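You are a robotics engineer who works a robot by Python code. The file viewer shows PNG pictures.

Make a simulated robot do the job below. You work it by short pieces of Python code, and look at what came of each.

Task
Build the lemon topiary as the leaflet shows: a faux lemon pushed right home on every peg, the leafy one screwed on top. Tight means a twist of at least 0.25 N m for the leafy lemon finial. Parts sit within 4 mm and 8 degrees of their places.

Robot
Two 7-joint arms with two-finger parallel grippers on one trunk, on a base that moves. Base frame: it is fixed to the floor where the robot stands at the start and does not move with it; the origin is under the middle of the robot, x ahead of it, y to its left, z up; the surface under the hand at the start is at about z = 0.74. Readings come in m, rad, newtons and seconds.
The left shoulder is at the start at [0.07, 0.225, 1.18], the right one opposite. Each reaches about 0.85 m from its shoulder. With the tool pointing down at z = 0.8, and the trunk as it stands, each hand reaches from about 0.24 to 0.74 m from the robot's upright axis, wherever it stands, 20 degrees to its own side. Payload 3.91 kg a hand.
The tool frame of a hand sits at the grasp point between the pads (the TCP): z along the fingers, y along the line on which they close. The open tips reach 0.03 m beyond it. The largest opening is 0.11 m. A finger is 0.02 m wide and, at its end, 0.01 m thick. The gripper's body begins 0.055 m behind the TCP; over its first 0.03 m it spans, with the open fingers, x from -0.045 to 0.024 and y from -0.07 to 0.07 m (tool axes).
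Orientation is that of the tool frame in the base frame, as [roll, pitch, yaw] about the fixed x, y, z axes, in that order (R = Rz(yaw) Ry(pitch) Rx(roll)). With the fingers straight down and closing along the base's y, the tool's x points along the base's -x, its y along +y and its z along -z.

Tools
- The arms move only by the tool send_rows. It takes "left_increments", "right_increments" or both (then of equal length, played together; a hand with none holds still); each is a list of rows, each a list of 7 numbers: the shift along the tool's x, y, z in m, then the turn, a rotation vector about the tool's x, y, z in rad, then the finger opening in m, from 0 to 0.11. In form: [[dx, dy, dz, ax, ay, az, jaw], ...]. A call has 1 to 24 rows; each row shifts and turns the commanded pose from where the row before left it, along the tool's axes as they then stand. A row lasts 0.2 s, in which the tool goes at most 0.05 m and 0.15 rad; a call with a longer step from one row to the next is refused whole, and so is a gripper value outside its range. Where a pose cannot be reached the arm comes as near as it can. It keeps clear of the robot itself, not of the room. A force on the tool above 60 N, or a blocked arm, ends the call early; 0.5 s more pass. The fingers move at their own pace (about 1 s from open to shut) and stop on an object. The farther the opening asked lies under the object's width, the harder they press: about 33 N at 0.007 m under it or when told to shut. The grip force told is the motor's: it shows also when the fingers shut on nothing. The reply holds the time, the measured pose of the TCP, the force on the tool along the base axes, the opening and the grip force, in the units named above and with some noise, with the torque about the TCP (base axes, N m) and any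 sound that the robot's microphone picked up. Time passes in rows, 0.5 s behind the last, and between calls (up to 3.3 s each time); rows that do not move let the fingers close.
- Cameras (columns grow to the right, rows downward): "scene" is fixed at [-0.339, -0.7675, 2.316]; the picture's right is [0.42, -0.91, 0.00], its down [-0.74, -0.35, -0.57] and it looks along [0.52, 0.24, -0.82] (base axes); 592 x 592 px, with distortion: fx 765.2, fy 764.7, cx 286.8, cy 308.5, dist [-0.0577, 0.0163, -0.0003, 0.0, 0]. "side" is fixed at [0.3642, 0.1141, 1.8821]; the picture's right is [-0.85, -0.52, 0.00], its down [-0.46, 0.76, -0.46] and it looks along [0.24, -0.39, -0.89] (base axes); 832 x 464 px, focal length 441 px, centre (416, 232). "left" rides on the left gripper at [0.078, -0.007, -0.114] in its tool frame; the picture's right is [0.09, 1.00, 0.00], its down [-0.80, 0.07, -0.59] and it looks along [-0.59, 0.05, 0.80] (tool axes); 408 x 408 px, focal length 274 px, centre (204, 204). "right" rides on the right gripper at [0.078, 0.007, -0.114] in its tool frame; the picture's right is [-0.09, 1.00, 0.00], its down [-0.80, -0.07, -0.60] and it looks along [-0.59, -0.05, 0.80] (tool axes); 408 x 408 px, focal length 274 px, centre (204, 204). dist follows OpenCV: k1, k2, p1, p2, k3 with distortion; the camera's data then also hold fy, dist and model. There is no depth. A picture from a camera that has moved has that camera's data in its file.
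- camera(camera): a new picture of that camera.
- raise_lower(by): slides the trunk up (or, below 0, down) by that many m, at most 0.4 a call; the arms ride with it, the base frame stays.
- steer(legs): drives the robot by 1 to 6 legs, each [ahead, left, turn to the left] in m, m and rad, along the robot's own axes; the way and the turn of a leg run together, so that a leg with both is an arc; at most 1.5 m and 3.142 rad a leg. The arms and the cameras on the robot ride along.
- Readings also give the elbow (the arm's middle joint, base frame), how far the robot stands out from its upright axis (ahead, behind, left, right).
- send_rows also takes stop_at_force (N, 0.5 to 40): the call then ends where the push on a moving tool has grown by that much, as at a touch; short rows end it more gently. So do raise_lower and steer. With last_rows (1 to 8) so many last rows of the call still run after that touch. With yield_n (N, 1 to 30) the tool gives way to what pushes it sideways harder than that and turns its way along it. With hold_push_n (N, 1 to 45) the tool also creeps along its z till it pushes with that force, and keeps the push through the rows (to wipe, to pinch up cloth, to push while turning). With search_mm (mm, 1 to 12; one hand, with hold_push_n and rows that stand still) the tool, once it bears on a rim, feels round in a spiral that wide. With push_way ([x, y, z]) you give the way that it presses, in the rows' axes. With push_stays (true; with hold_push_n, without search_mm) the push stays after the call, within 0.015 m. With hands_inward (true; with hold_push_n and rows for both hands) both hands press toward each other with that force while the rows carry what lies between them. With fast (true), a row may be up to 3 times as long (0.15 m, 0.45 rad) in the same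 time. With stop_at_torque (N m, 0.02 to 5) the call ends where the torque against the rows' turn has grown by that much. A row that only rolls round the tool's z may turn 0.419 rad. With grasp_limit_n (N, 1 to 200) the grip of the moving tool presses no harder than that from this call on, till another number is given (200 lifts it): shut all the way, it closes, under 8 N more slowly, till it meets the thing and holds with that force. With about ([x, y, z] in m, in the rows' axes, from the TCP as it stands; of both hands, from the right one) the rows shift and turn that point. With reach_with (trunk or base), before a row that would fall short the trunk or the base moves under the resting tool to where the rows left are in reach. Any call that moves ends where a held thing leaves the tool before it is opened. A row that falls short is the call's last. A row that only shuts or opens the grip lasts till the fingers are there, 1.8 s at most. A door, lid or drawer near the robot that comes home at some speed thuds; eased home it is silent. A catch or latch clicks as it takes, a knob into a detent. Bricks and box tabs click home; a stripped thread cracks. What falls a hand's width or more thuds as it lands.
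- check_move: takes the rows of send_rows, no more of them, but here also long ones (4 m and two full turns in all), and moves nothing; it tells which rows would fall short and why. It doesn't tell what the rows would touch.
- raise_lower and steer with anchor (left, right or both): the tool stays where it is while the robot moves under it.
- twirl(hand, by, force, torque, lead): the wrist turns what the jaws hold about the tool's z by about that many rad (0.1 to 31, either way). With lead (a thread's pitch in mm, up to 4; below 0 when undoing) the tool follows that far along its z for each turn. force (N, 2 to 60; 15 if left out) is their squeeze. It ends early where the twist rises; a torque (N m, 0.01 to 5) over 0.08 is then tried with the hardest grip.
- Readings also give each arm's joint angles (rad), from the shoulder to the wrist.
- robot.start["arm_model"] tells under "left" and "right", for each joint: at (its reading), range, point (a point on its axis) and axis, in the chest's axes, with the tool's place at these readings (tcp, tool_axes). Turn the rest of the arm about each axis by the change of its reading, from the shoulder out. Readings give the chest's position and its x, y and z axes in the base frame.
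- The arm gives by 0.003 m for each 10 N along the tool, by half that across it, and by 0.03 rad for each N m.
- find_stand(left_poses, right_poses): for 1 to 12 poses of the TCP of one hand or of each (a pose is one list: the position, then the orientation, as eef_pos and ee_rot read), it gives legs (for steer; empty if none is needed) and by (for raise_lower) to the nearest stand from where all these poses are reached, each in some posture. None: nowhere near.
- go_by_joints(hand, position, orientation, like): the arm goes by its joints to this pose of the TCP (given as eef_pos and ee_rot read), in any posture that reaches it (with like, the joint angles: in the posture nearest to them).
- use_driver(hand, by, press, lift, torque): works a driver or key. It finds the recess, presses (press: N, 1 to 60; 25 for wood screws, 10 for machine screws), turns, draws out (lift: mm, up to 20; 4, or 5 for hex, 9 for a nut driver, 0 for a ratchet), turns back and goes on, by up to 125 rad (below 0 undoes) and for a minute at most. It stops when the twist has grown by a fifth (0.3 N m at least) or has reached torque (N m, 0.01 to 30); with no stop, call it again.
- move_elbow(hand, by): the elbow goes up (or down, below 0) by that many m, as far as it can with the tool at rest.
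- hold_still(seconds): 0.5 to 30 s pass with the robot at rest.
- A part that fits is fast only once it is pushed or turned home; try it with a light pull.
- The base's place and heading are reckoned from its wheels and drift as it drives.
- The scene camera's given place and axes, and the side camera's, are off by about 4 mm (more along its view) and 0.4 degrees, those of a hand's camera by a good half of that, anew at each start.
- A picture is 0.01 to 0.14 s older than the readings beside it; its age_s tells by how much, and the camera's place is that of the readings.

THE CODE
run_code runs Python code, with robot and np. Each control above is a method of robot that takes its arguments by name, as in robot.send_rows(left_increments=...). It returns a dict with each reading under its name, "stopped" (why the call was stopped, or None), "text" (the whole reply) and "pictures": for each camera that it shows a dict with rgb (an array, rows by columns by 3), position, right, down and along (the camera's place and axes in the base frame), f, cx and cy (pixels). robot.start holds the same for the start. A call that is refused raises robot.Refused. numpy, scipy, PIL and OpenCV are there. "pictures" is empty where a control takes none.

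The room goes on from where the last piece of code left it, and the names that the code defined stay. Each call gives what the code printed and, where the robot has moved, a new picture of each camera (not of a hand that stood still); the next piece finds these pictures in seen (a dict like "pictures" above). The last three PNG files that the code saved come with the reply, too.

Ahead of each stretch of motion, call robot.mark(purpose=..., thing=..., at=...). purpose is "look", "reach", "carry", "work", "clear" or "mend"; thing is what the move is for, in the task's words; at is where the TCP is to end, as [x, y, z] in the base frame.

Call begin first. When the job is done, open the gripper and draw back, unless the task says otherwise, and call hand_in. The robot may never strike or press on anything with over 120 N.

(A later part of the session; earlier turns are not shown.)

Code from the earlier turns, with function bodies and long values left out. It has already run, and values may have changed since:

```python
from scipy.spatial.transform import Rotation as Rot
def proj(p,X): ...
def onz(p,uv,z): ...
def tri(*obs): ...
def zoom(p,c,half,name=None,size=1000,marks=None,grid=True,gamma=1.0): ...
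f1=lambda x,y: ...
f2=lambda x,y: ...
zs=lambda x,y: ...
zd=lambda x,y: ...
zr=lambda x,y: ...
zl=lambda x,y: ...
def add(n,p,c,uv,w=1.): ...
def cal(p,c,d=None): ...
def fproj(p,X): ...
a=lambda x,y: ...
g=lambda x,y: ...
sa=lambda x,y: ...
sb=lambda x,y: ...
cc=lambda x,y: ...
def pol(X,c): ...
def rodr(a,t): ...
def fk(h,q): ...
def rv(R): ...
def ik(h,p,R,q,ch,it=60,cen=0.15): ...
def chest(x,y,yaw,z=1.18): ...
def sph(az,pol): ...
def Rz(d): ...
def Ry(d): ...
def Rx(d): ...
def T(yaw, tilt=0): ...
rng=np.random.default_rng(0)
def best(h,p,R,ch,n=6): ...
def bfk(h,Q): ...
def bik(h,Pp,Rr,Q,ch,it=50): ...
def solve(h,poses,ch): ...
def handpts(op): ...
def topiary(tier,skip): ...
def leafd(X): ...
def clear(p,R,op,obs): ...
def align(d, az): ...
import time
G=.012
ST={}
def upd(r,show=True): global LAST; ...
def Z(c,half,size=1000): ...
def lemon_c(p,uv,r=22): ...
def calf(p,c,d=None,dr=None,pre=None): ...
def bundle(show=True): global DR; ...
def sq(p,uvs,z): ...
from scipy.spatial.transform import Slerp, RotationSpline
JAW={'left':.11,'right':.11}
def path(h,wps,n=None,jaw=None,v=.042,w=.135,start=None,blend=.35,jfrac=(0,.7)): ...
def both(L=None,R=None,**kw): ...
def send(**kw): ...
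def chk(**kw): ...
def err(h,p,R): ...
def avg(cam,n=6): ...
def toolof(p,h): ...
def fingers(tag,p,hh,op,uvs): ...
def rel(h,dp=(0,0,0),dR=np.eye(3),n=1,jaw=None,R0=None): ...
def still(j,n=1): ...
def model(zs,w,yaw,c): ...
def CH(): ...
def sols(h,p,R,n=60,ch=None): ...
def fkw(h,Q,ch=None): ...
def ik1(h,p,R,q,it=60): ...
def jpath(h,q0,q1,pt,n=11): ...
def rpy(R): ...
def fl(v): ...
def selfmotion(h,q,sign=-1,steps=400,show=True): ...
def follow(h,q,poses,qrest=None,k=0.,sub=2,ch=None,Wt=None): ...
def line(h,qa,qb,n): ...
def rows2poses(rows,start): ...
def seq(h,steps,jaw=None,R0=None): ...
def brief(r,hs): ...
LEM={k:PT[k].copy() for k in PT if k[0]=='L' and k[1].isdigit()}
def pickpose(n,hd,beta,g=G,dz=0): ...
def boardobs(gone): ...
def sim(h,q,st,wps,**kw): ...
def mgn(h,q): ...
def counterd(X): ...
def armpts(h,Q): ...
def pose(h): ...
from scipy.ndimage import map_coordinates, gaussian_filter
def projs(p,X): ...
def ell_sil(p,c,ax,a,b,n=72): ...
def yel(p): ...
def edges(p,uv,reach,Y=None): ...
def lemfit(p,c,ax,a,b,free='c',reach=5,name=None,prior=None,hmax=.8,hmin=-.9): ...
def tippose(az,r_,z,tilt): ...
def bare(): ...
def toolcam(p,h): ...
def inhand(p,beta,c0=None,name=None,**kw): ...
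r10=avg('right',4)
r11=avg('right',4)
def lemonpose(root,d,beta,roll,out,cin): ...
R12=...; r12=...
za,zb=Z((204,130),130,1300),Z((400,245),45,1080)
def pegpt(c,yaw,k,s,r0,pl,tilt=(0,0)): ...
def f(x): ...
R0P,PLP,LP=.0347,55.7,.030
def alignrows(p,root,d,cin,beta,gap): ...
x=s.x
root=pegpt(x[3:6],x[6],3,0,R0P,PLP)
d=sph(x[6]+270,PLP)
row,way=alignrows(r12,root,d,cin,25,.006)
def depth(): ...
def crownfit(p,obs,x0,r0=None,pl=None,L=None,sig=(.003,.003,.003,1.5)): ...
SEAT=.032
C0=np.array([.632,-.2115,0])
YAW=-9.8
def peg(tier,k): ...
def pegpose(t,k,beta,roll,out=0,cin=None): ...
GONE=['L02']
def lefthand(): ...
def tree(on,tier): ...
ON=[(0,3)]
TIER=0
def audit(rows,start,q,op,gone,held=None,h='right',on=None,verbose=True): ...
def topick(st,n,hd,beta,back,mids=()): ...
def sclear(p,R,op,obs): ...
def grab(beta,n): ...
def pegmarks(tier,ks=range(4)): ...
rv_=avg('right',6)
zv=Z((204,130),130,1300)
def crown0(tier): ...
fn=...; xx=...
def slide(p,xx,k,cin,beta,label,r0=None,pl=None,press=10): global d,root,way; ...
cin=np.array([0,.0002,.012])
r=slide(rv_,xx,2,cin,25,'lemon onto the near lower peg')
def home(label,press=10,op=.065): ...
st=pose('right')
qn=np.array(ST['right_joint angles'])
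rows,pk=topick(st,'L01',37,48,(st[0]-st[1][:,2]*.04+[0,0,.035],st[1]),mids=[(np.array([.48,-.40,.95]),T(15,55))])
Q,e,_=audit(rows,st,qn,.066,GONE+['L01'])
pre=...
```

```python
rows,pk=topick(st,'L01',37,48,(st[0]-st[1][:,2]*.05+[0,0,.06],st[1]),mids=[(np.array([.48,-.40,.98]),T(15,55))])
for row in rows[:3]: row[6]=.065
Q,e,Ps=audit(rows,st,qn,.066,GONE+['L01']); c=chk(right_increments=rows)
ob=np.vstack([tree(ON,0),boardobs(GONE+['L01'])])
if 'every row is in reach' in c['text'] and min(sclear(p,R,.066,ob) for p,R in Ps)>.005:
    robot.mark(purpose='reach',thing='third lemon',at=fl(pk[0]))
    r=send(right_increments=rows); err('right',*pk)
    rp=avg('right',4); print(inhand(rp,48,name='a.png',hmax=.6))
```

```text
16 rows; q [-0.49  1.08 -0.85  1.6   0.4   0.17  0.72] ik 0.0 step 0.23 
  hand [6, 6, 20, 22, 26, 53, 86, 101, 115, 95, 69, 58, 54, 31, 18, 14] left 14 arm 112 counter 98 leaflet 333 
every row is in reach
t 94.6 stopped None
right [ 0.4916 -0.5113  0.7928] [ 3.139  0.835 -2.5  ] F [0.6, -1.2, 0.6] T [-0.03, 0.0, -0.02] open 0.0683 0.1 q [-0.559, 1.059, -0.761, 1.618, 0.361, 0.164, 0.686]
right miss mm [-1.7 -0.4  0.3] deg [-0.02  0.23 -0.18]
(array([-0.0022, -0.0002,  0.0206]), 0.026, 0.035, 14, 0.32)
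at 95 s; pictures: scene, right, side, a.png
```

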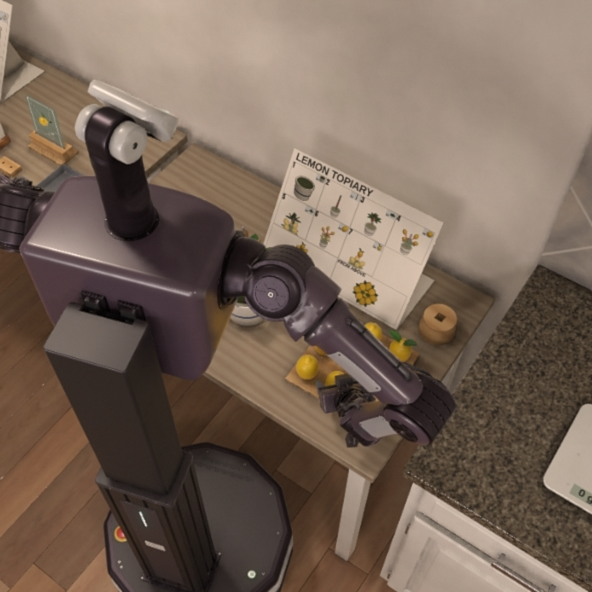

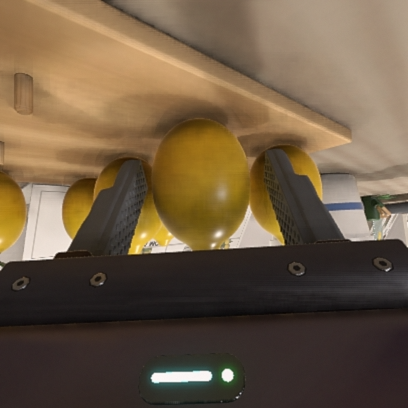

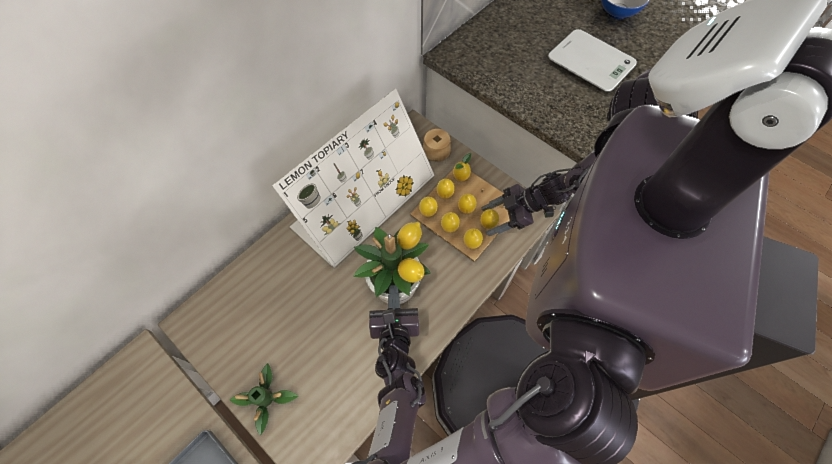

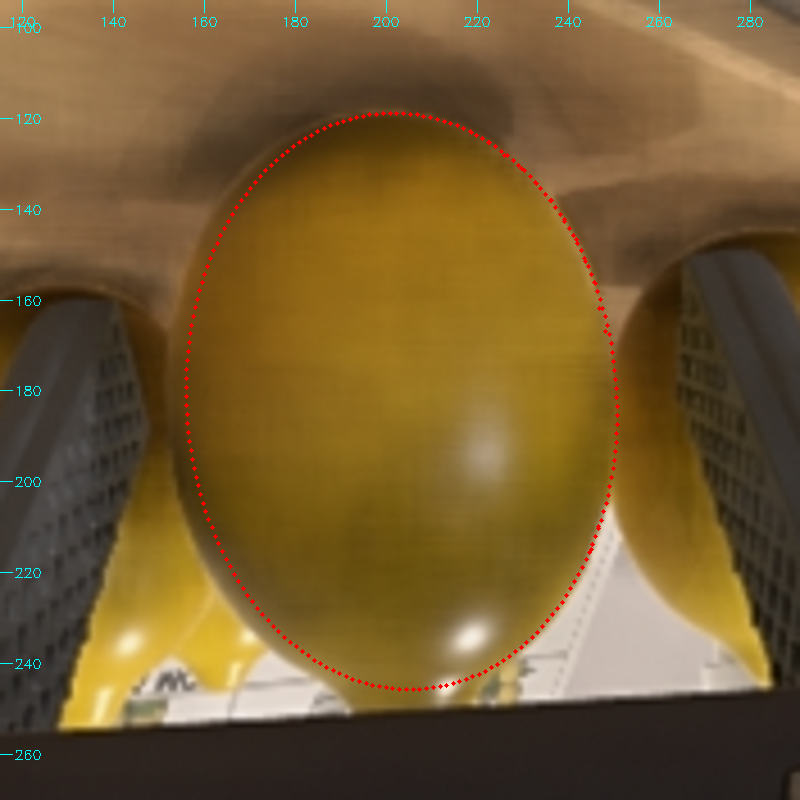

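```python
def edges(p,uv,reach,Y=None):
    tg=np.roll(uv,-1,0)-np.roll(uv,1,0); nr=np.c_[tg[:,1],-tg[:,0]]; nr/=np.linalg.norm(nr,axis=1)[:,None]
    if ((uv-uv.mean(0))*nr).sum()<0: nr=-nr
    s=np.arange(-reach,reach+.01,.25); X=uv[:,None]+nr[:,None]*s[None,:,None]; im=np.log(p['rgb'].astype(float)+15)
    pr=np.stack([map_coordinates(gaussian_filter(im[...,c],.6),[X[...,1]-.5,X[...,0]-.5],order=3,mode='nearest') for c in range(3)],-1)
    g_=np.gradient(pr,axis=1)*4; gr=np.linalg.norm(g_,axis=2)+1.5*np.maximum(g_[...,2]-g_[...,1],0); k=gr.argmax(1); i=np.arange(len(uv))
    ok=(k>1)&(k<len(s)-2)&(gr[i,k]>.07)&(uv[:,1]<238)
    return X[i,k],nr,ok
print(inhand(r10,25,hmax=.7),inhand(r11,25,hmax=.7),inhand(r12,25,hmax=.7))
print(inhand(rp,48,c0=[0,-.001,.014],name='a.png',hmax=.8))
print('expected',(lambda t:t[1].T@(LEM['L01']-t[0]))(pose('right')))
```

```text
(array([-0.0006, -0.0001,  0.0118]), 0.026, 0.035, 54, 0.85) (array([-0.0011,  0.0001,  0.0127]), 0.026, 0.035, 51, 0.9) (array([-0.0019,  0.0002,  0.0134]), 0.026, 0.035, 50, 0.68)
(array([-0.0004, -0.0014,  0.0164]), 0.026, 0.035, 49, 0.7)
expected [-0.0009 -0.0006  0.0134]
at 95 s; pictures: a.png
```

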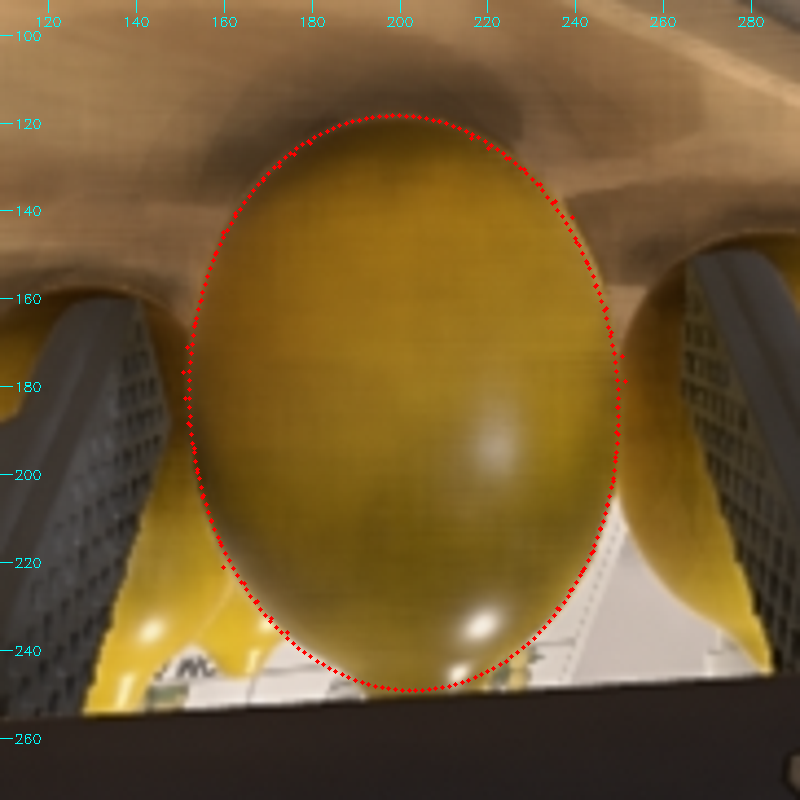

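```python
r=send(right_increments=[[.0005,-.0013,.002,0,0,0,.057]]+still(.04)); GONE.append('L01')
rp=avg('right',4); print(inhand(rp,48,name='a.png',hmax=.8)); print('expected',(lambda t:t[1].T@(LEM['L01']-t[0]))(pose('right')))
cin=np.array([0,.0002,.012])
def plan(st,q,first,goal,gen,held=None,gone=None,op=.052,T_=25,need=.012,tail=(),nchk=6,skip=(3,2),v=.042):
    ob=np.vstack([tree(ON,TIER),boardobs(GONE if gone is None else gone),lefthand()]); F=[]; t0=time.time()
    while time.time()-t0<T_:
        W=list(first)+gen()+list(goal); rows=path('right',W,start=st,v=v); Ps=rows2poses(rows,st)
        mid=Ps[skip[0]:len(Ps)-skip[1]]
        cl=min(clear(p,R,op,ob) for p,R in mid)
        if held is not None: cl=min(cl,min((np.linalg.norm(ob[:,:3]-(p+R@held),axis=1)-ob[:,3]).min()-.035+.003 for p,R in mid))
        if cl<need: continue
        Q,e=follow('right',q,Ps+list(tail),sub=1)
        if e.max()>.004: continue
        X=armpts('right',Q)
        if counterd(X).min()<.06 or leafd(X).min()<.06 or (np.linalg.norm(X[:,None]-ob[None,:,:3],axis=2)-ob[None,:,3]).min()<.055: continue
        stp=np.abs(np.diff(np.vstack([q,Q]),axis=0)).max(); Ln=np.linalg.norm(np.diff([p for p,_ in Ps],axis=0),axis=1).sum()
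        F.append((len(rows)+8*stp+15*Ln-100*min(cl,.03),len(rows),round(stp,2),round(cl*1000),W,rows,Q))
    F.sort(key=lambda f:f[0]); print(len(F),'ways')
    for f in F[:nchk]:
        ex=[]
        if tail: ex=path('right',list(tail),start=f[4][-1],n=1)
        rr=f[5]+ex
        if len(rr)>24:   # merge pairs of rows for the check
            Ps=rows2poses(rr,st); idx=np.unique(np.round(np.linspace(0,len(Ps)-1,24)).astype(int)); rr=[]; p0,R0=st
            for i in idx: p,R=Ps[i]; rr.append(fl(np.r_[R0.T@(p-p0),rv(R0.T@R),op])); p0,R0=p,R
        c=robot.check_move(right_increments=rr); print(f[1:4],np.round(f[6][-1],2),c['text'][:140])
        if 'every row is in reach' in c['text']: return f
def slerp(Ra,Rb,u): return Slerp([0,1],Rot.from_matrix([Ra,Rb]))(u).as_matrix()
st=pose('right'); qn=np.array(ST['right_joint angles'])
pre=pegpose(0,0,48,0,.043,cin); fin=pegpose(0,0,48,0,-.004,cin)
def gen():
    W=[(np.array([rng.uniform(.52,.72),rng.uniform(-.5,-.35),rng.uniform(.93,1.06)]),T(rng.uniform(10,70),rng.uniform(0,35)))]
    W.append((pre[0]+[rng.uniform(-.01,.02),rng.uniform(-.08,0),rng.uniform(.0,.05)],slerp(W[0][1],pre[1],rng.uniform(.7,1))))
    return W
f=plan(st,qn,[(st[0]+[0,0,.065],st[1])],[pre],gen,held=cin,tail=[fin])
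```

```text
t 95.3 stopped None
right [ 0.4932 -0.5129  0.7903] [ 3.136  0.836 -2.504] F [0.1, 0.0, 0.7] T [0.01, 0.0, -0.01] open 0.0509 33.3 q [-0.552, 1.054, -0.761, 1.607, 0.356, 0.169, 0.688]
(array([-0.0017,  0.0001,  0.0148]), 0.026, 0.035, 48, 0.75)
expected [-0.0018  0.0017  0.012 ]
273 ways
(15, np.float64(0.6), 25) [ 1.22  0.23 -1.55  1.14 -1.42 -0.15  2.76] every row is in reach
at 95 s; pictures: scene, right, side, a.png
```

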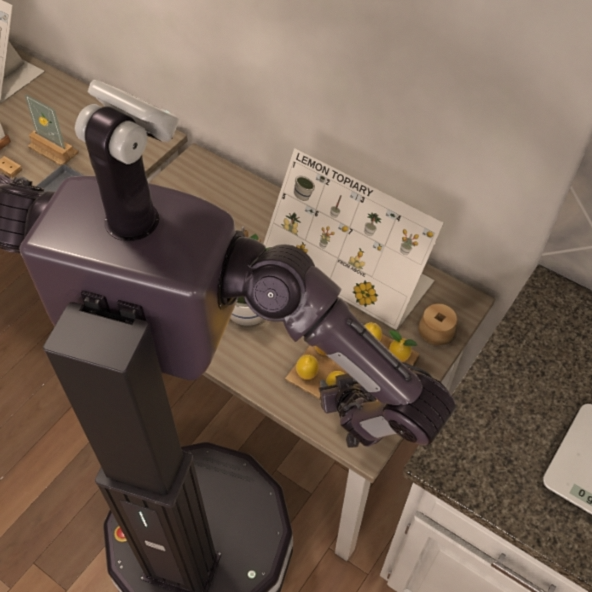

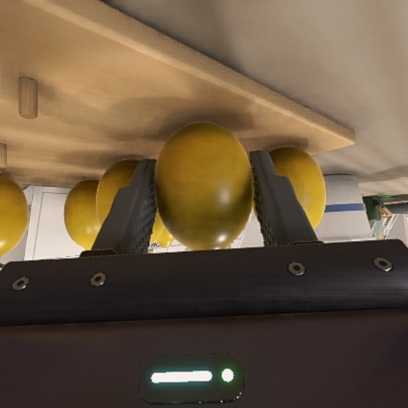

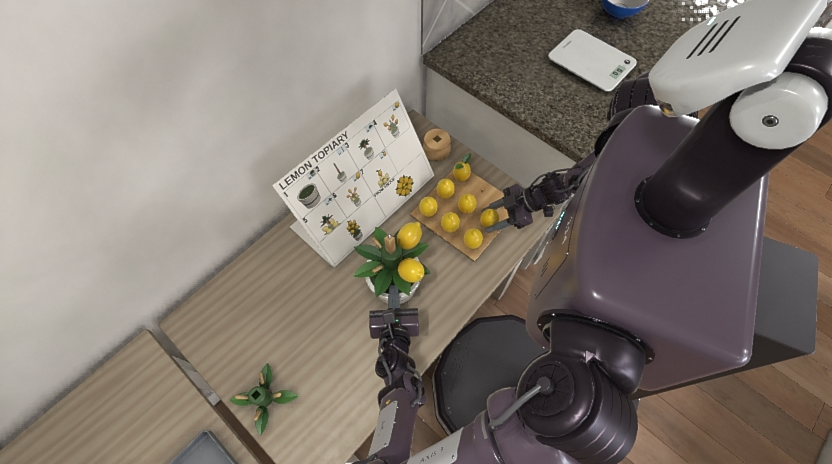

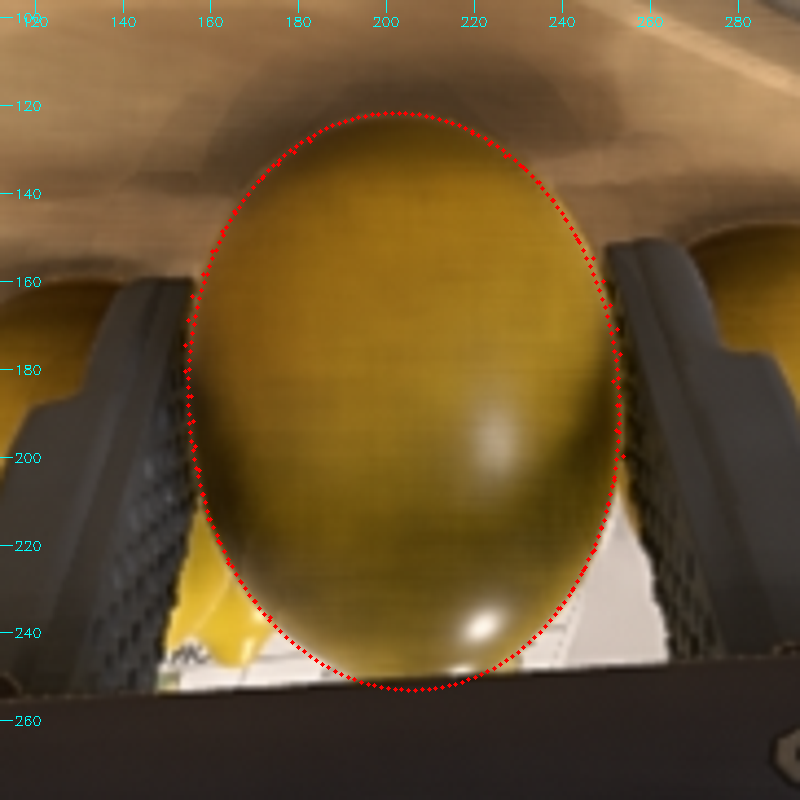

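```python
cin=np.array([-.0007,.0002,.013])
robot.mark(purpose='carry',thing='third lemon',at=fl(pre[0]))
r=send(right_increments=f[5]); err('right',*pre); print(r['left_wrist_force'])
rv_=avg('right',6); print(inhand(rv_,48,hmax=.8))
zoom(rv_,(204,130),130,'a.png',size=1300,marks=proj(calf(rv_,'right'),pegmarks(0,[0,1,3])),gamma=.7)
dv=avg('side',6); zoom(dv,(385,245),45,'b.png',size=1080,marks=proj(calf(dv,'side'),pegmarks(0)))
```

```text
t 99.6 stopped None
right [ 0.7285 -0.2265  0.9851] [-3.139 -0.131  2.972] F [0.1, 0.8, -0.7] T [-0.01, 0.02, -0.03] open 0.0503 33.1 q [1.314, 0.199, -1.573, 1.044, -1.454, -0.072, 2.705]
right miss mm [-0.3  1.9  1.4] deg [-0.19 -0.15  0.07]
[-1.4, -0.4, 24.5]
(array([-0.0015,  0.0001,  0.015 ]), 0.026, 0.035, 45, 0.82)
at 100 s; pictures: scene, right, side, a.png, b.png
```

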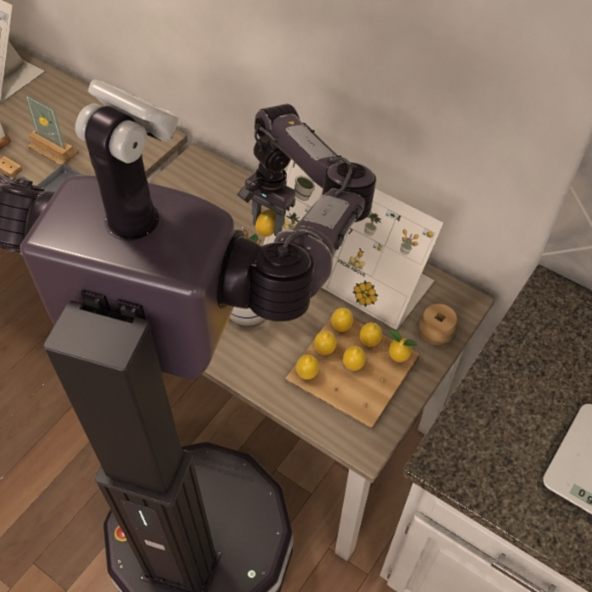

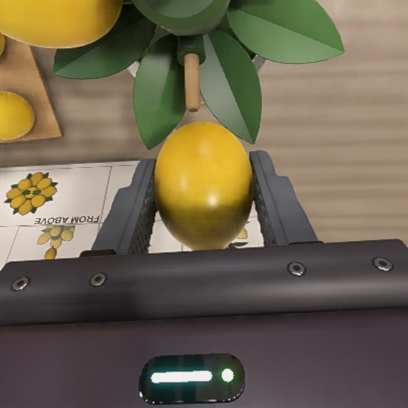

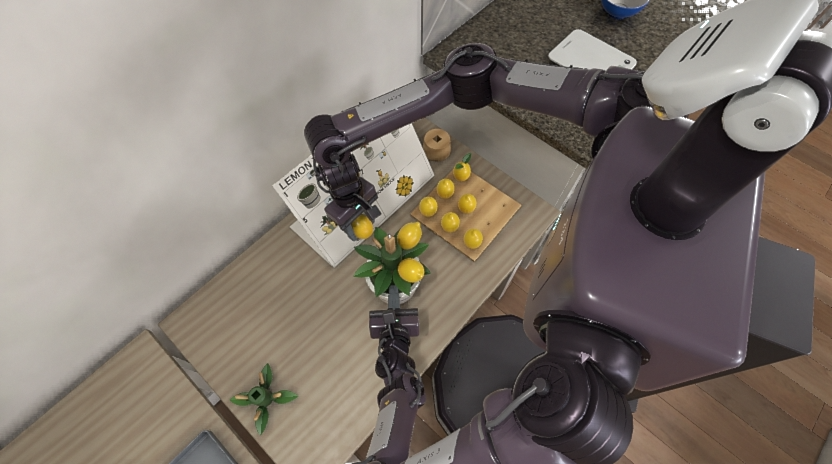

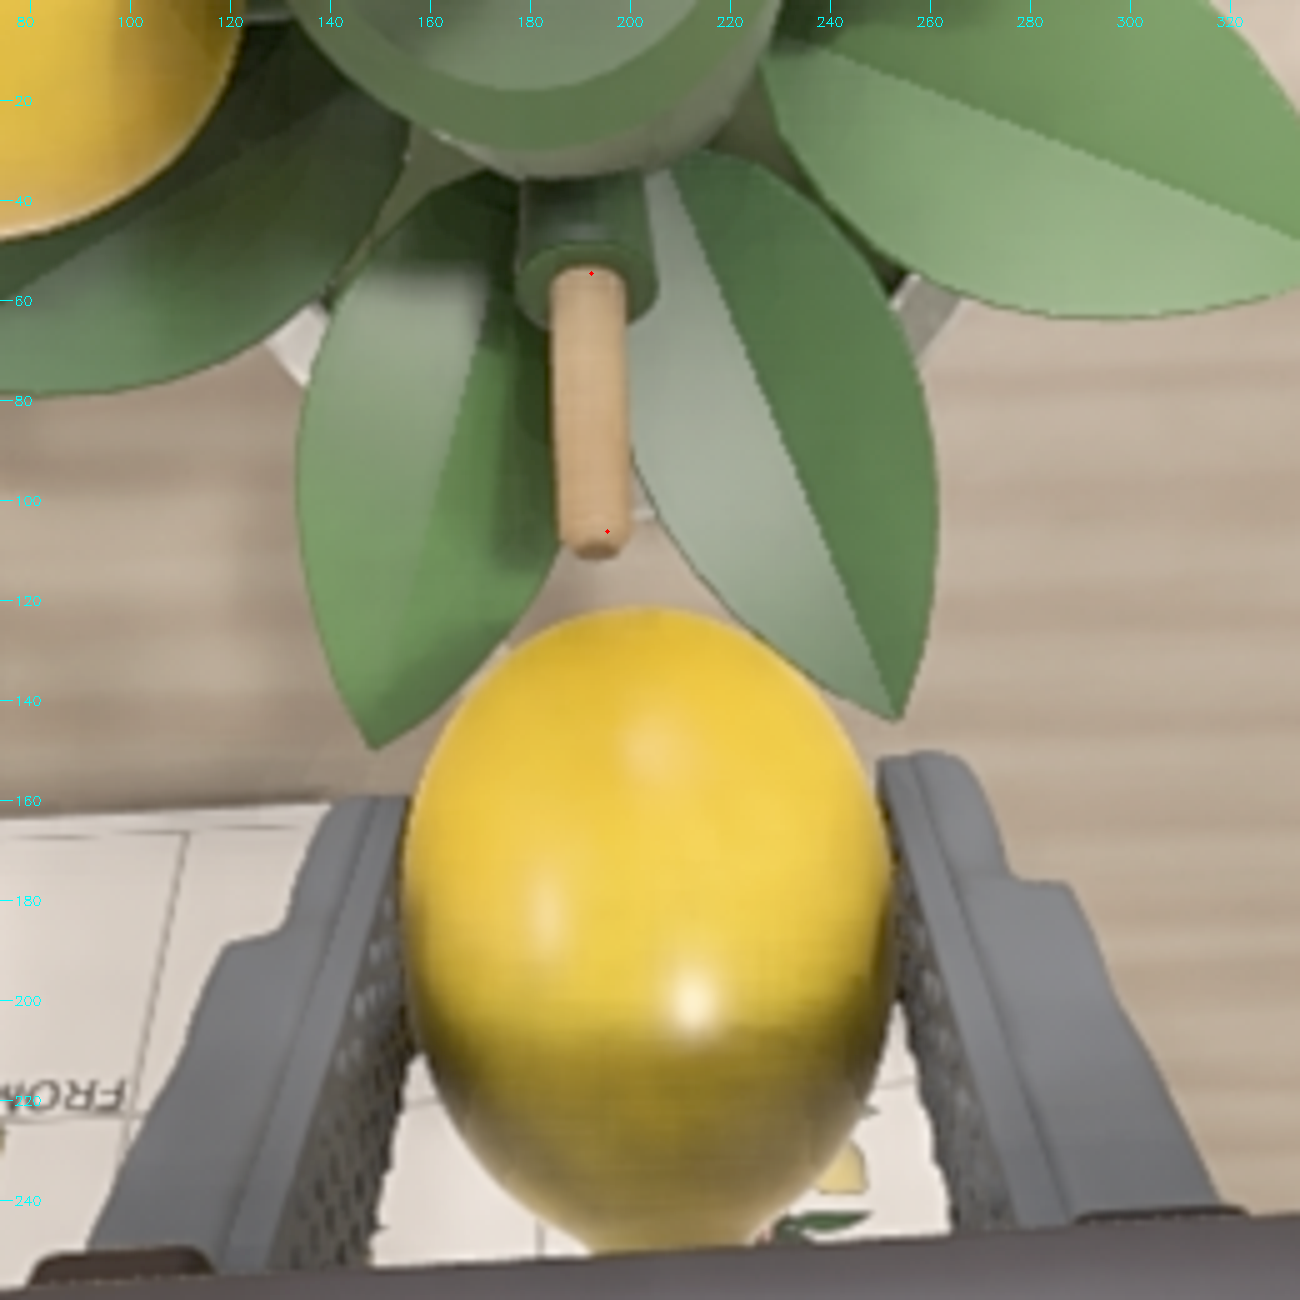

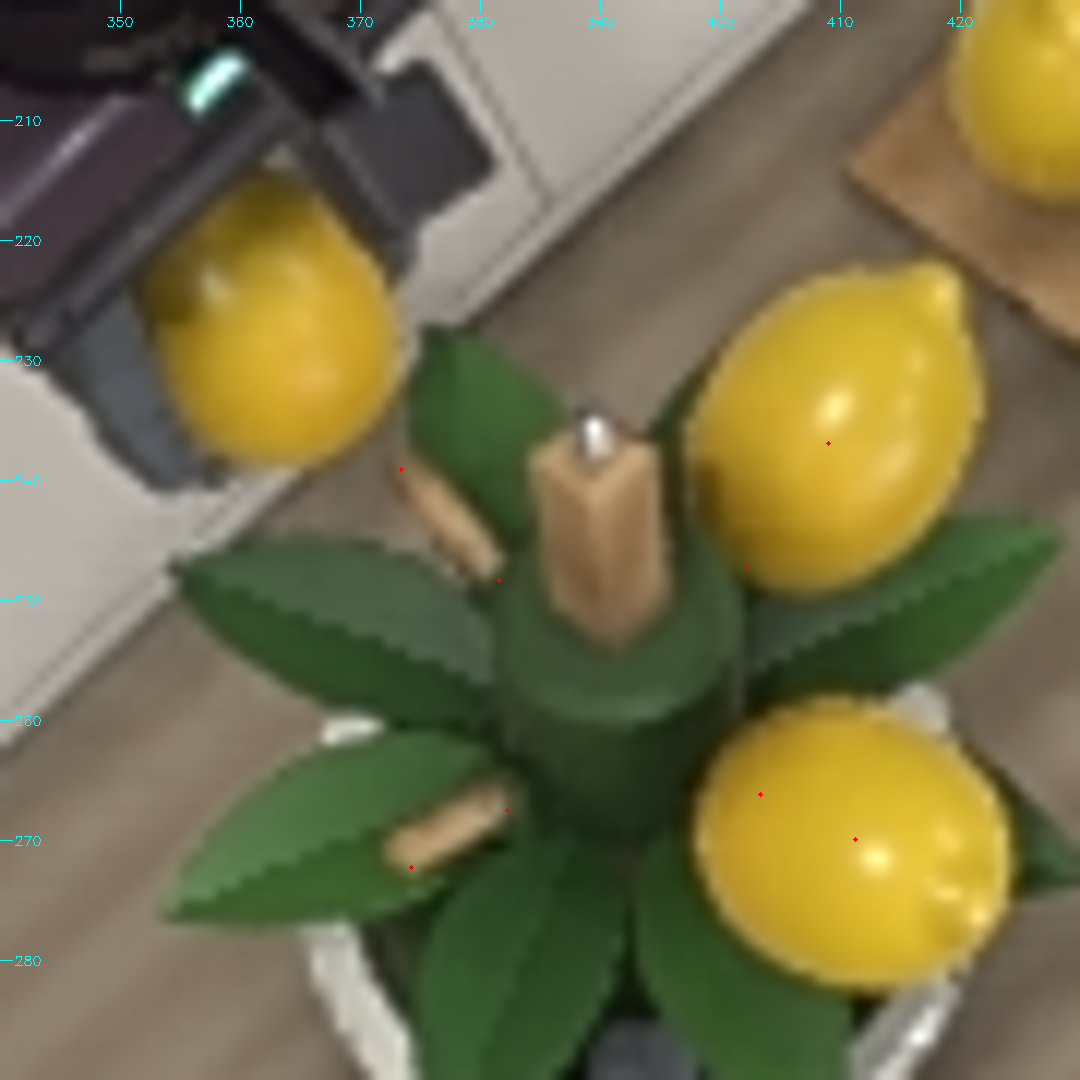

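```python
def bossdia(C,X,u,v): 
    dep=(X-C['position'])@C['along']; return np.linalg.norm(np.subtract(u,v))*dep/C['f']
print('boss dia r12',bossdia(R12,pegpt(x[3:6],x[6],3,0,R0P,PLP),za(565,410),za(680,410)))
def prior(p,tier):
    x0=crown0(tier); x0[:3]+=toolof(p,'right')[0]-pose('right')[0]; return x0
x0=prior(rv_,0); x0[2]+=.0008
xx,fn=crownfit(rv_,[(0,0,zv(587,287)),(0,1,zv(596,549))],x0,sig=(.0015,.0015,.001,1.2)); print(x0,xx,fn)
print('boss dia now',bossdia(calf(rv_,'right'),pegpt(xx[:3],xx[3],0,0,R0P,PLP),zv(516,290),zv(659,285)))
r=slide(rv_,xx,0,cin,48,'lemon onto the far lower peg')
```

```text
boss dia r12 0.0148036979486224
[ 0.632  -0.2115  0.9302 -9.8   ] [  0.6333  -0.2118   0.9307 -10.9632] [-0.5  0.5  0.5 -0.7  0.9 -0.2  0.4 -1. ]
boss dia now 0.01595339888615693
mouth: along 11.4 off axis [-0.1  3.1  0.1] turn [-0.7  0.2  0.8]
t 102.1 stopped stopped in row 9 (right hand): the force on the tool changed by as much as was asked; the commanded pose now lies on the row's line, as far along as the tool got
right [ 0.6987 -0.2248  0.9603] [ 3.133 -0.132  2.956] F [-1.0, -0.5, 0.3] T [-0.01, 0.04, -0.02] open 0.0503 33.2 q [1.278, 0.248, -1.632, 1.18, -1.37, -0.086, 2.806]
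mouth over the seat, mm 3.1 off [ 1.6 -0.9 -2.5] force along -0.6
at 102 s; pictures: scene, right, side
```

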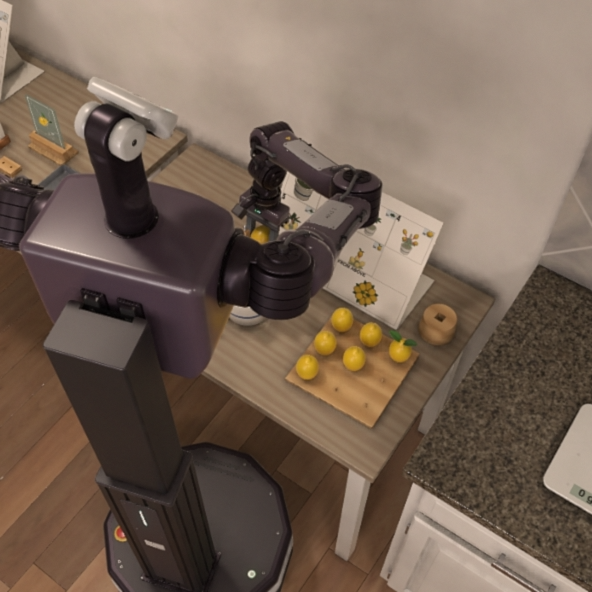

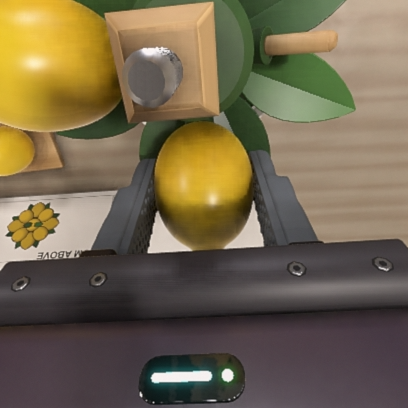

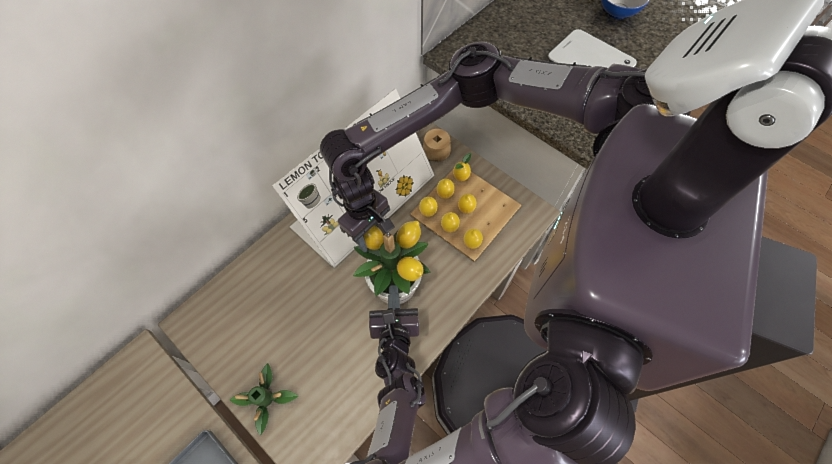

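```python
r=send(right_increments=still(JAW['right'],4),hold_push_n=10,push_way=fl(way)); depth(); print('left F',r['left_wrist_force'])
rq=avg('right',4); zoom(rq,(200,120),30,'a.png',size=900,gamma=.55); zoom(rq,(250,80),100,'b.png',size=1000,gamma=.7)
```

```text
t 103.1 stopped None
right [ 0.6948 -0.2233  0.9609] [ 3.133 -0.126  2.957] F [4.5, -1.6, 9.3] T [-0.06, 0.06, 0.07] open 0.0503 33.1 q [1.272, 0.251, -1.628, 1.201, -1.37, -0.099, 2.822]
mouth over the seat, mm -0.4 off [ 0.6  0.5 -0.8] force along 9.1
left F [-1.5, 0.0, 25.6]
at 103 s; pictures: scene, right, side, a.png, b.png
```

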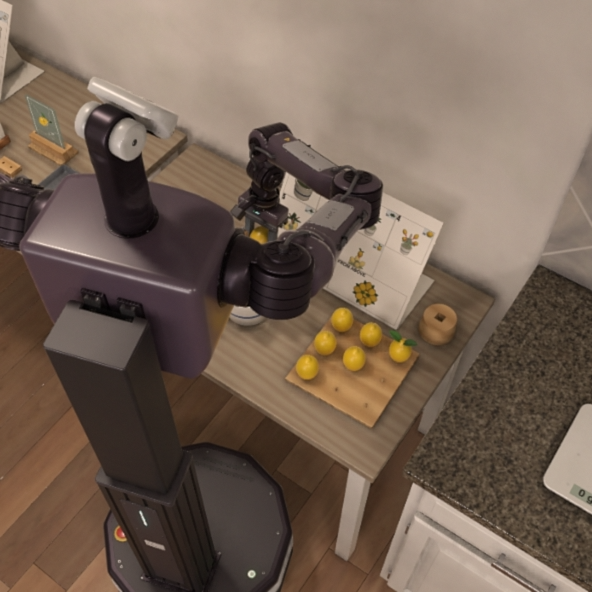

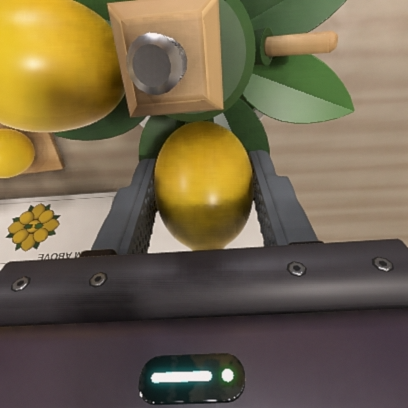

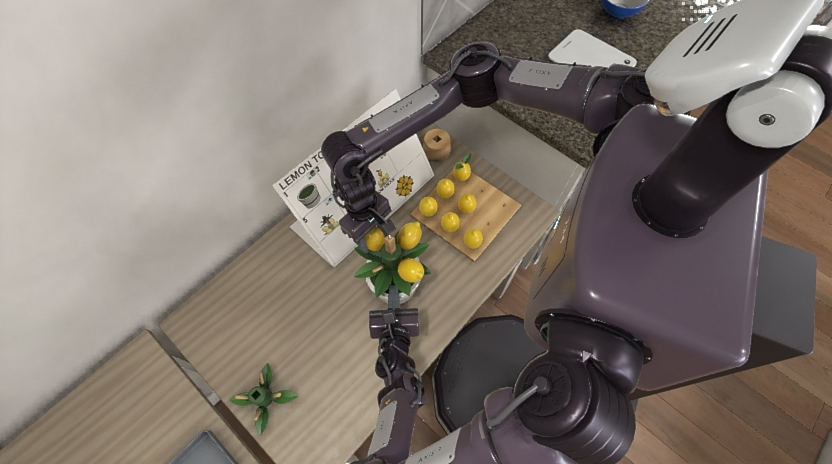

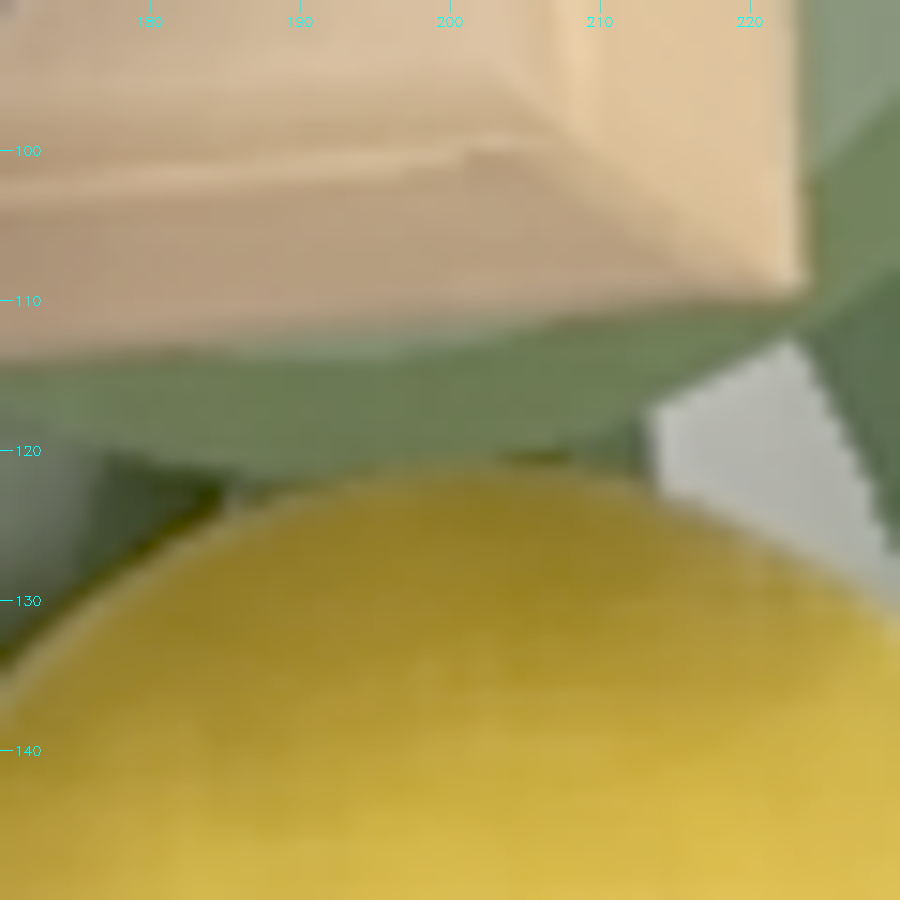

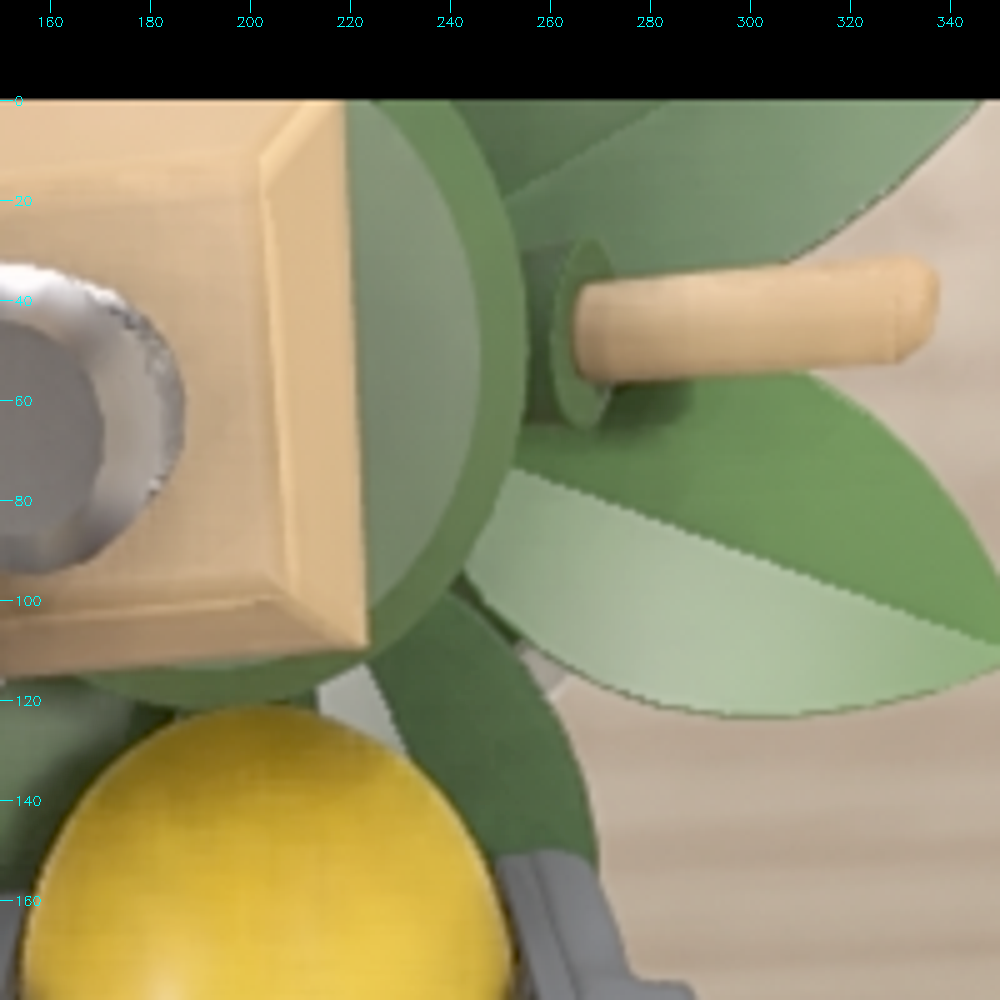

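```python
def letgo(label,op=.066):
    robot.mark(purpose='clear',thing=label,at=fl(pose('right')[0]))
    return send(right_increments=[fl(np.r_[-way*.003,0,0,0,JAW['right']])]+still(op))
letgo('third lemon'); ON.append((0,0))
def fetch(n,hd,beta,label,genf=None,back=None,T_=20,op=.068):
    st=pose('right'); qn=np.array(ST['right_joint angles']); pk=pickpose(n,hd,beta); hov=(pk[0]-pk[1][:,2]*.05+[0,0,.02],pk[1])
    back=back or (st[0]-st[1][:,2]*.06,st[1])
    def gen(): return [(np.array([rng.uniform(.5,.7),rng.uniform(-.48,-.33),rng.uniform(.95,1.12)]),slerp(st[1],pk[1],rng.uniform(.3,.8))@Rot.from_rotvec(rng.normal(0,.15,3)).as_matrix())]
    JAW['right']=op
    f=plan(st,qn,[back],[hov,pk],genf or gen,gone=GONE+[n],op=op,T_=T_,need=.012,skip=(2,2))
    if f is None: return None
    _=audit(f[5],st,qn,op,GONE+[n])
    return f,pk
def gofetch(f,pk,n,beta,label):
    robot.mark(purpose='reach',thing=label,at=fl(pk[0]))
    r=send(right_increments=f[5]); err('right',*pk)
    rp=avg('right',4); print(inhand(rp,beta,c0=[0,0,.0135],name='a.png',hmax=.8)); print('expected',(lambda t:t[1].T@(LEM[n]-t[0]))(pose('right')))
f,pk=fetch('L00',37,48,'fourth lemon')
```

```text
t 104.0 stopped None
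right [ 0.6948 -0.2227  0.9577] [ 3.131 -0.136  2.957] F [0.4, -0.1, 0.4] T [0.0, -0.01, -0.02] open 0.0657 0.0 q [1.267, 0.25, -1.63, 1.183, -1.368, -0.089, 2.808]
297 ways
(16, np.float64(0.36), 16) [ 0.41  1.   -2.03  1.61  0.8  -0.19  0.98] every row is in reach
16 rows; q [ 0.41  1.   -2.03  1.61  0.8  -0.19  0.98] ik 0.0 step 0.36 
  hand [6, 8, 18, 16, 27, 23, 28, 40, 63, 80, 65, 59, 51, 30, 18, 14] left 14 arm 90 counter 147 leaflet 238
at 104 s; pictures: scene, right, side
```

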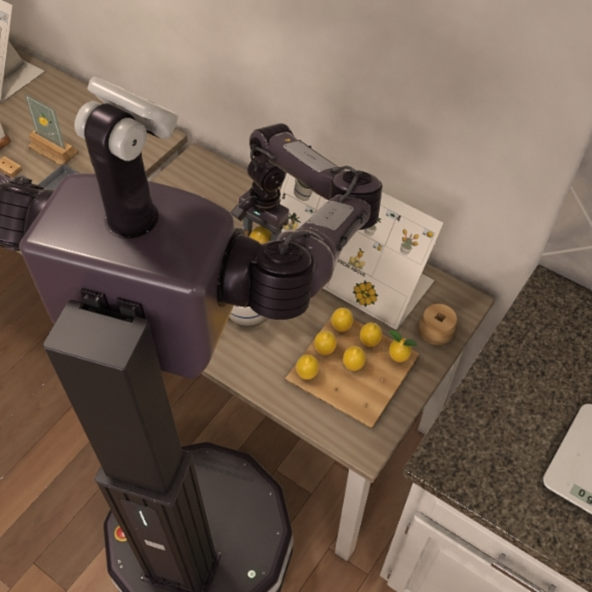

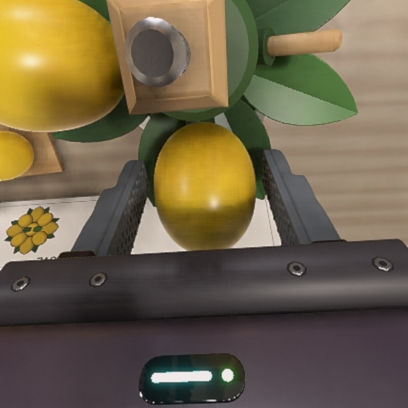

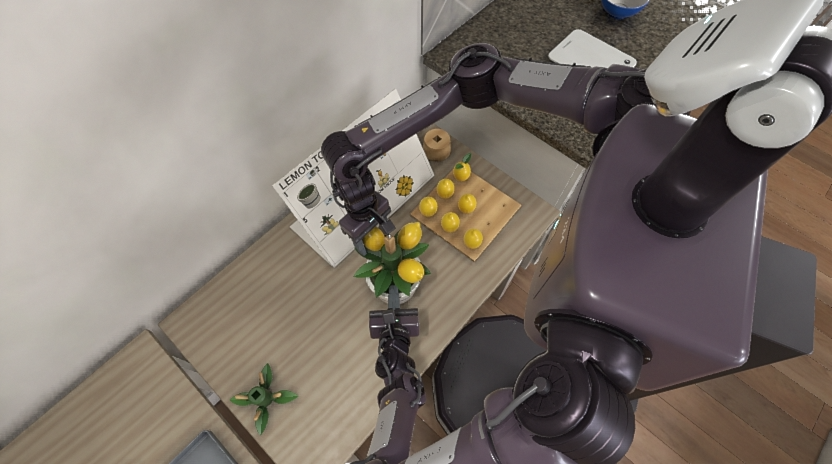

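```python
st=pose('right')
f,pk=fetch('L00',37,48,'fourth lemon',back=(st[0]-st[1][:,2]*.085,st[1]))
gofetch(f,pk,'L00',48,'fourth lemon')
```

```text
322 ways
(17, np.float64(0.34), 27) [ 0.55  0.96 -2.24  1.6   0.88 -0.24  1.06] every row is in reach
17 rows; q [ 0.55  0.96 -2.24  1.6   0.88 -0.24  1.06] ik 0.0 step 0.34 
  hand [7, 9, 29, 31, 27, 42, 42, 50, 61, 73, 75, 56, 52, 50, 33, 18, 14] left 14 arm 90 counter 145 leaflet 239 
t 107.9 stopped None
right [ 0.5028 -0.4321  0.7912] [ 3.139  0.837 -2.497] F [0.2, 0.1, -0.1] T [0.01, 0.0, -0.02] open 0.0673 0.0 q [0.44, 0.993, -2.079, 1.616, 0.824, -0.206, 0.995]
right miss mm [-0.8 -0.9 -0.4] deg [ 0.01  0.07 -0.03]
(array([-0.0009, -0.0011,  0.0158]), 0.026, 0.035, 47, 0.61)
expected [-0.0012  0.0002  0.0126]
at 108 s; pictures: scene, right, side, a.png
```

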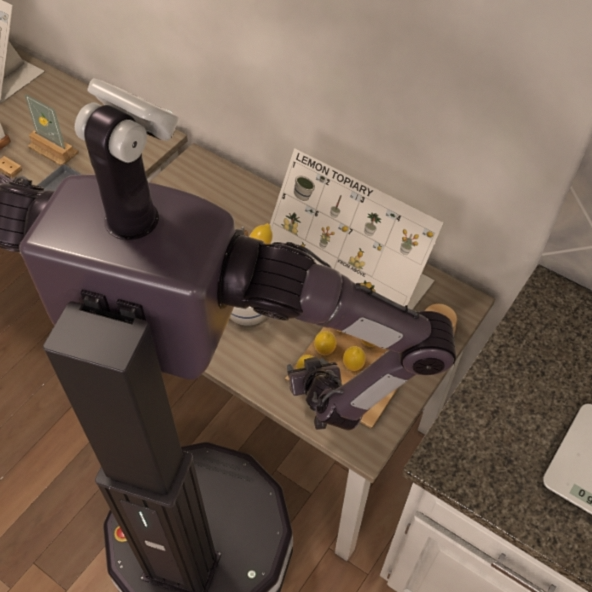

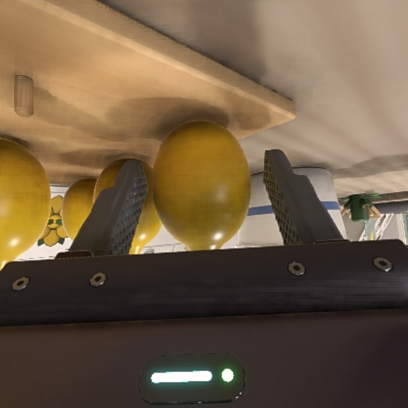

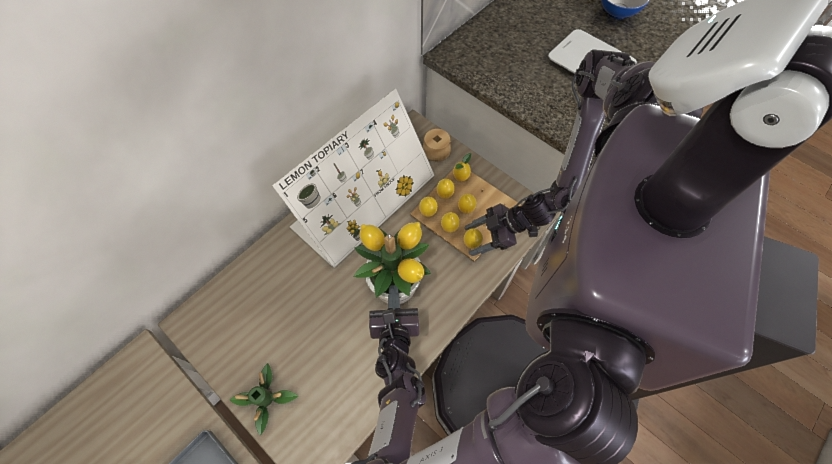

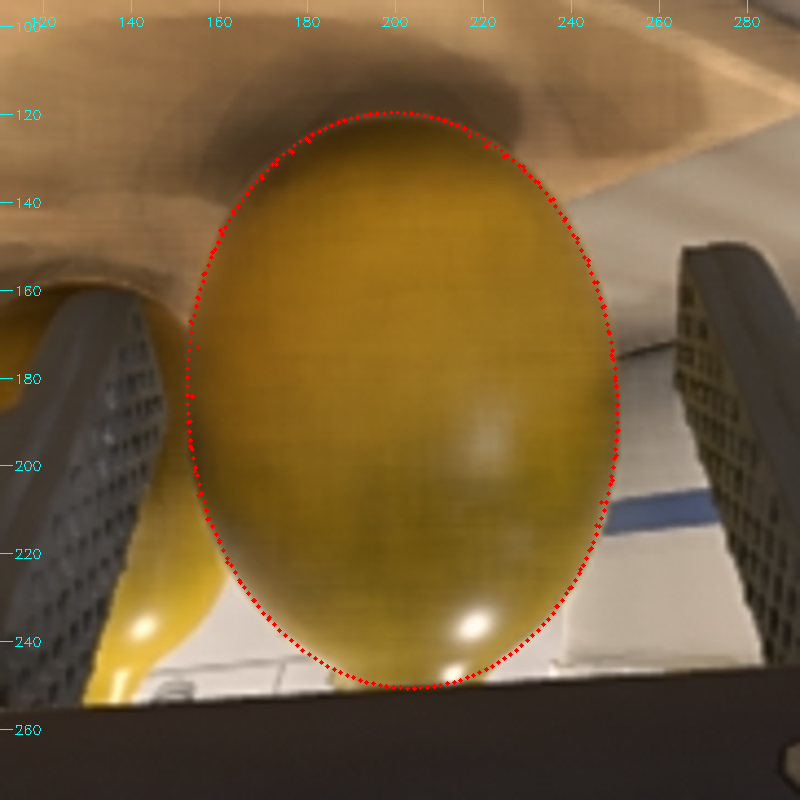

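```python
def shut(n,beta,ref=(-.0016,.0001,.0148)):
    rp=avg('right',4); c0=inhand(rp,beta,c0=[0,0,.0135],hmax=.8)[0]; sh=c0-ref
    assert np.abs(sh).max()<.007,c0
    r=send(right_increments=[fl(np.r_[sh,0,0,0,.057])]+still(.04)); GONE.append(n)
    rp=avg('right',4); c1=inhand(rp,beta,c0=ref,hmax=.8); print('in hand',c1)
    return c1[0]+[.001,0,-.0018]
cin=shut('L00',48)
st=pose('right'); qn=np.array(ST['right_joint angles'])
pre=pegpose(0,1,48,0,.043,cin); fin=pegpose(0,1,48,0,-.004,cin)
def gen():
    W=[(np.array([rng.uniform(.5,.66),rng.uniform(-.40,-.26),rng.uniform(1.02,1.15)]),T(rng.uniform(40,90),rng.uniform(0,35)))]
    W.append((pre[0]+[rng.uniform(-.03,.04),rng.uniform(-.03,.01),rng.uniform(.09,.17)],slerp(W[0][1],pre[1],rng.uniform(.6,1))))
    return W
f=plan(st,qn,[(st[0]+[0,0,.065],st[1])],[pre],gen,held=cin,tail=[fin],need=.02,skip=(3,2))
_=audit(f[5],st,qn,.052,GONE,held=cin)
```

```text
t 109.5 stopped None
right [ 0.5045 -0.4325  0.7921] [ 3.139  0.837 -2.497] F [0.7, -0.2, 1.1] T [-0.01, 0.0, -0.02] open 0.0506 33.9 q [0.442, 0.991, -2.077, 1.614, 0.82, -0.204, 0.998]
in hand (array([-0.0013,  0.0001,  0.0157]), 0.026, 0.035, 48, 0.78)
219 ways
(18, np.float64(0.34), 21) [ 1.41 -0.07 -1.91  1.17 -1.34 -0.02  1.57] every row is in reach
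18 rows; q [ 1.44 -0.2  -1.89  1.02 -1.39  0.04  1.54] ik 0.0 step 0.34 
  hand [17, 22, 43, 70, 90, 74, 63, 69, 78, 55, 30, 21, 41, 54, 61, 51, 40, 36] left 23 arm 129 counter 151 leaflet 325  lemon [18, 23, 42, 72, 70, 62, 64, 72, 69, 60, 36, 23, 30, 35, 36, 29, 13, 9]
at 109 s; pictures: scene, right, side
```

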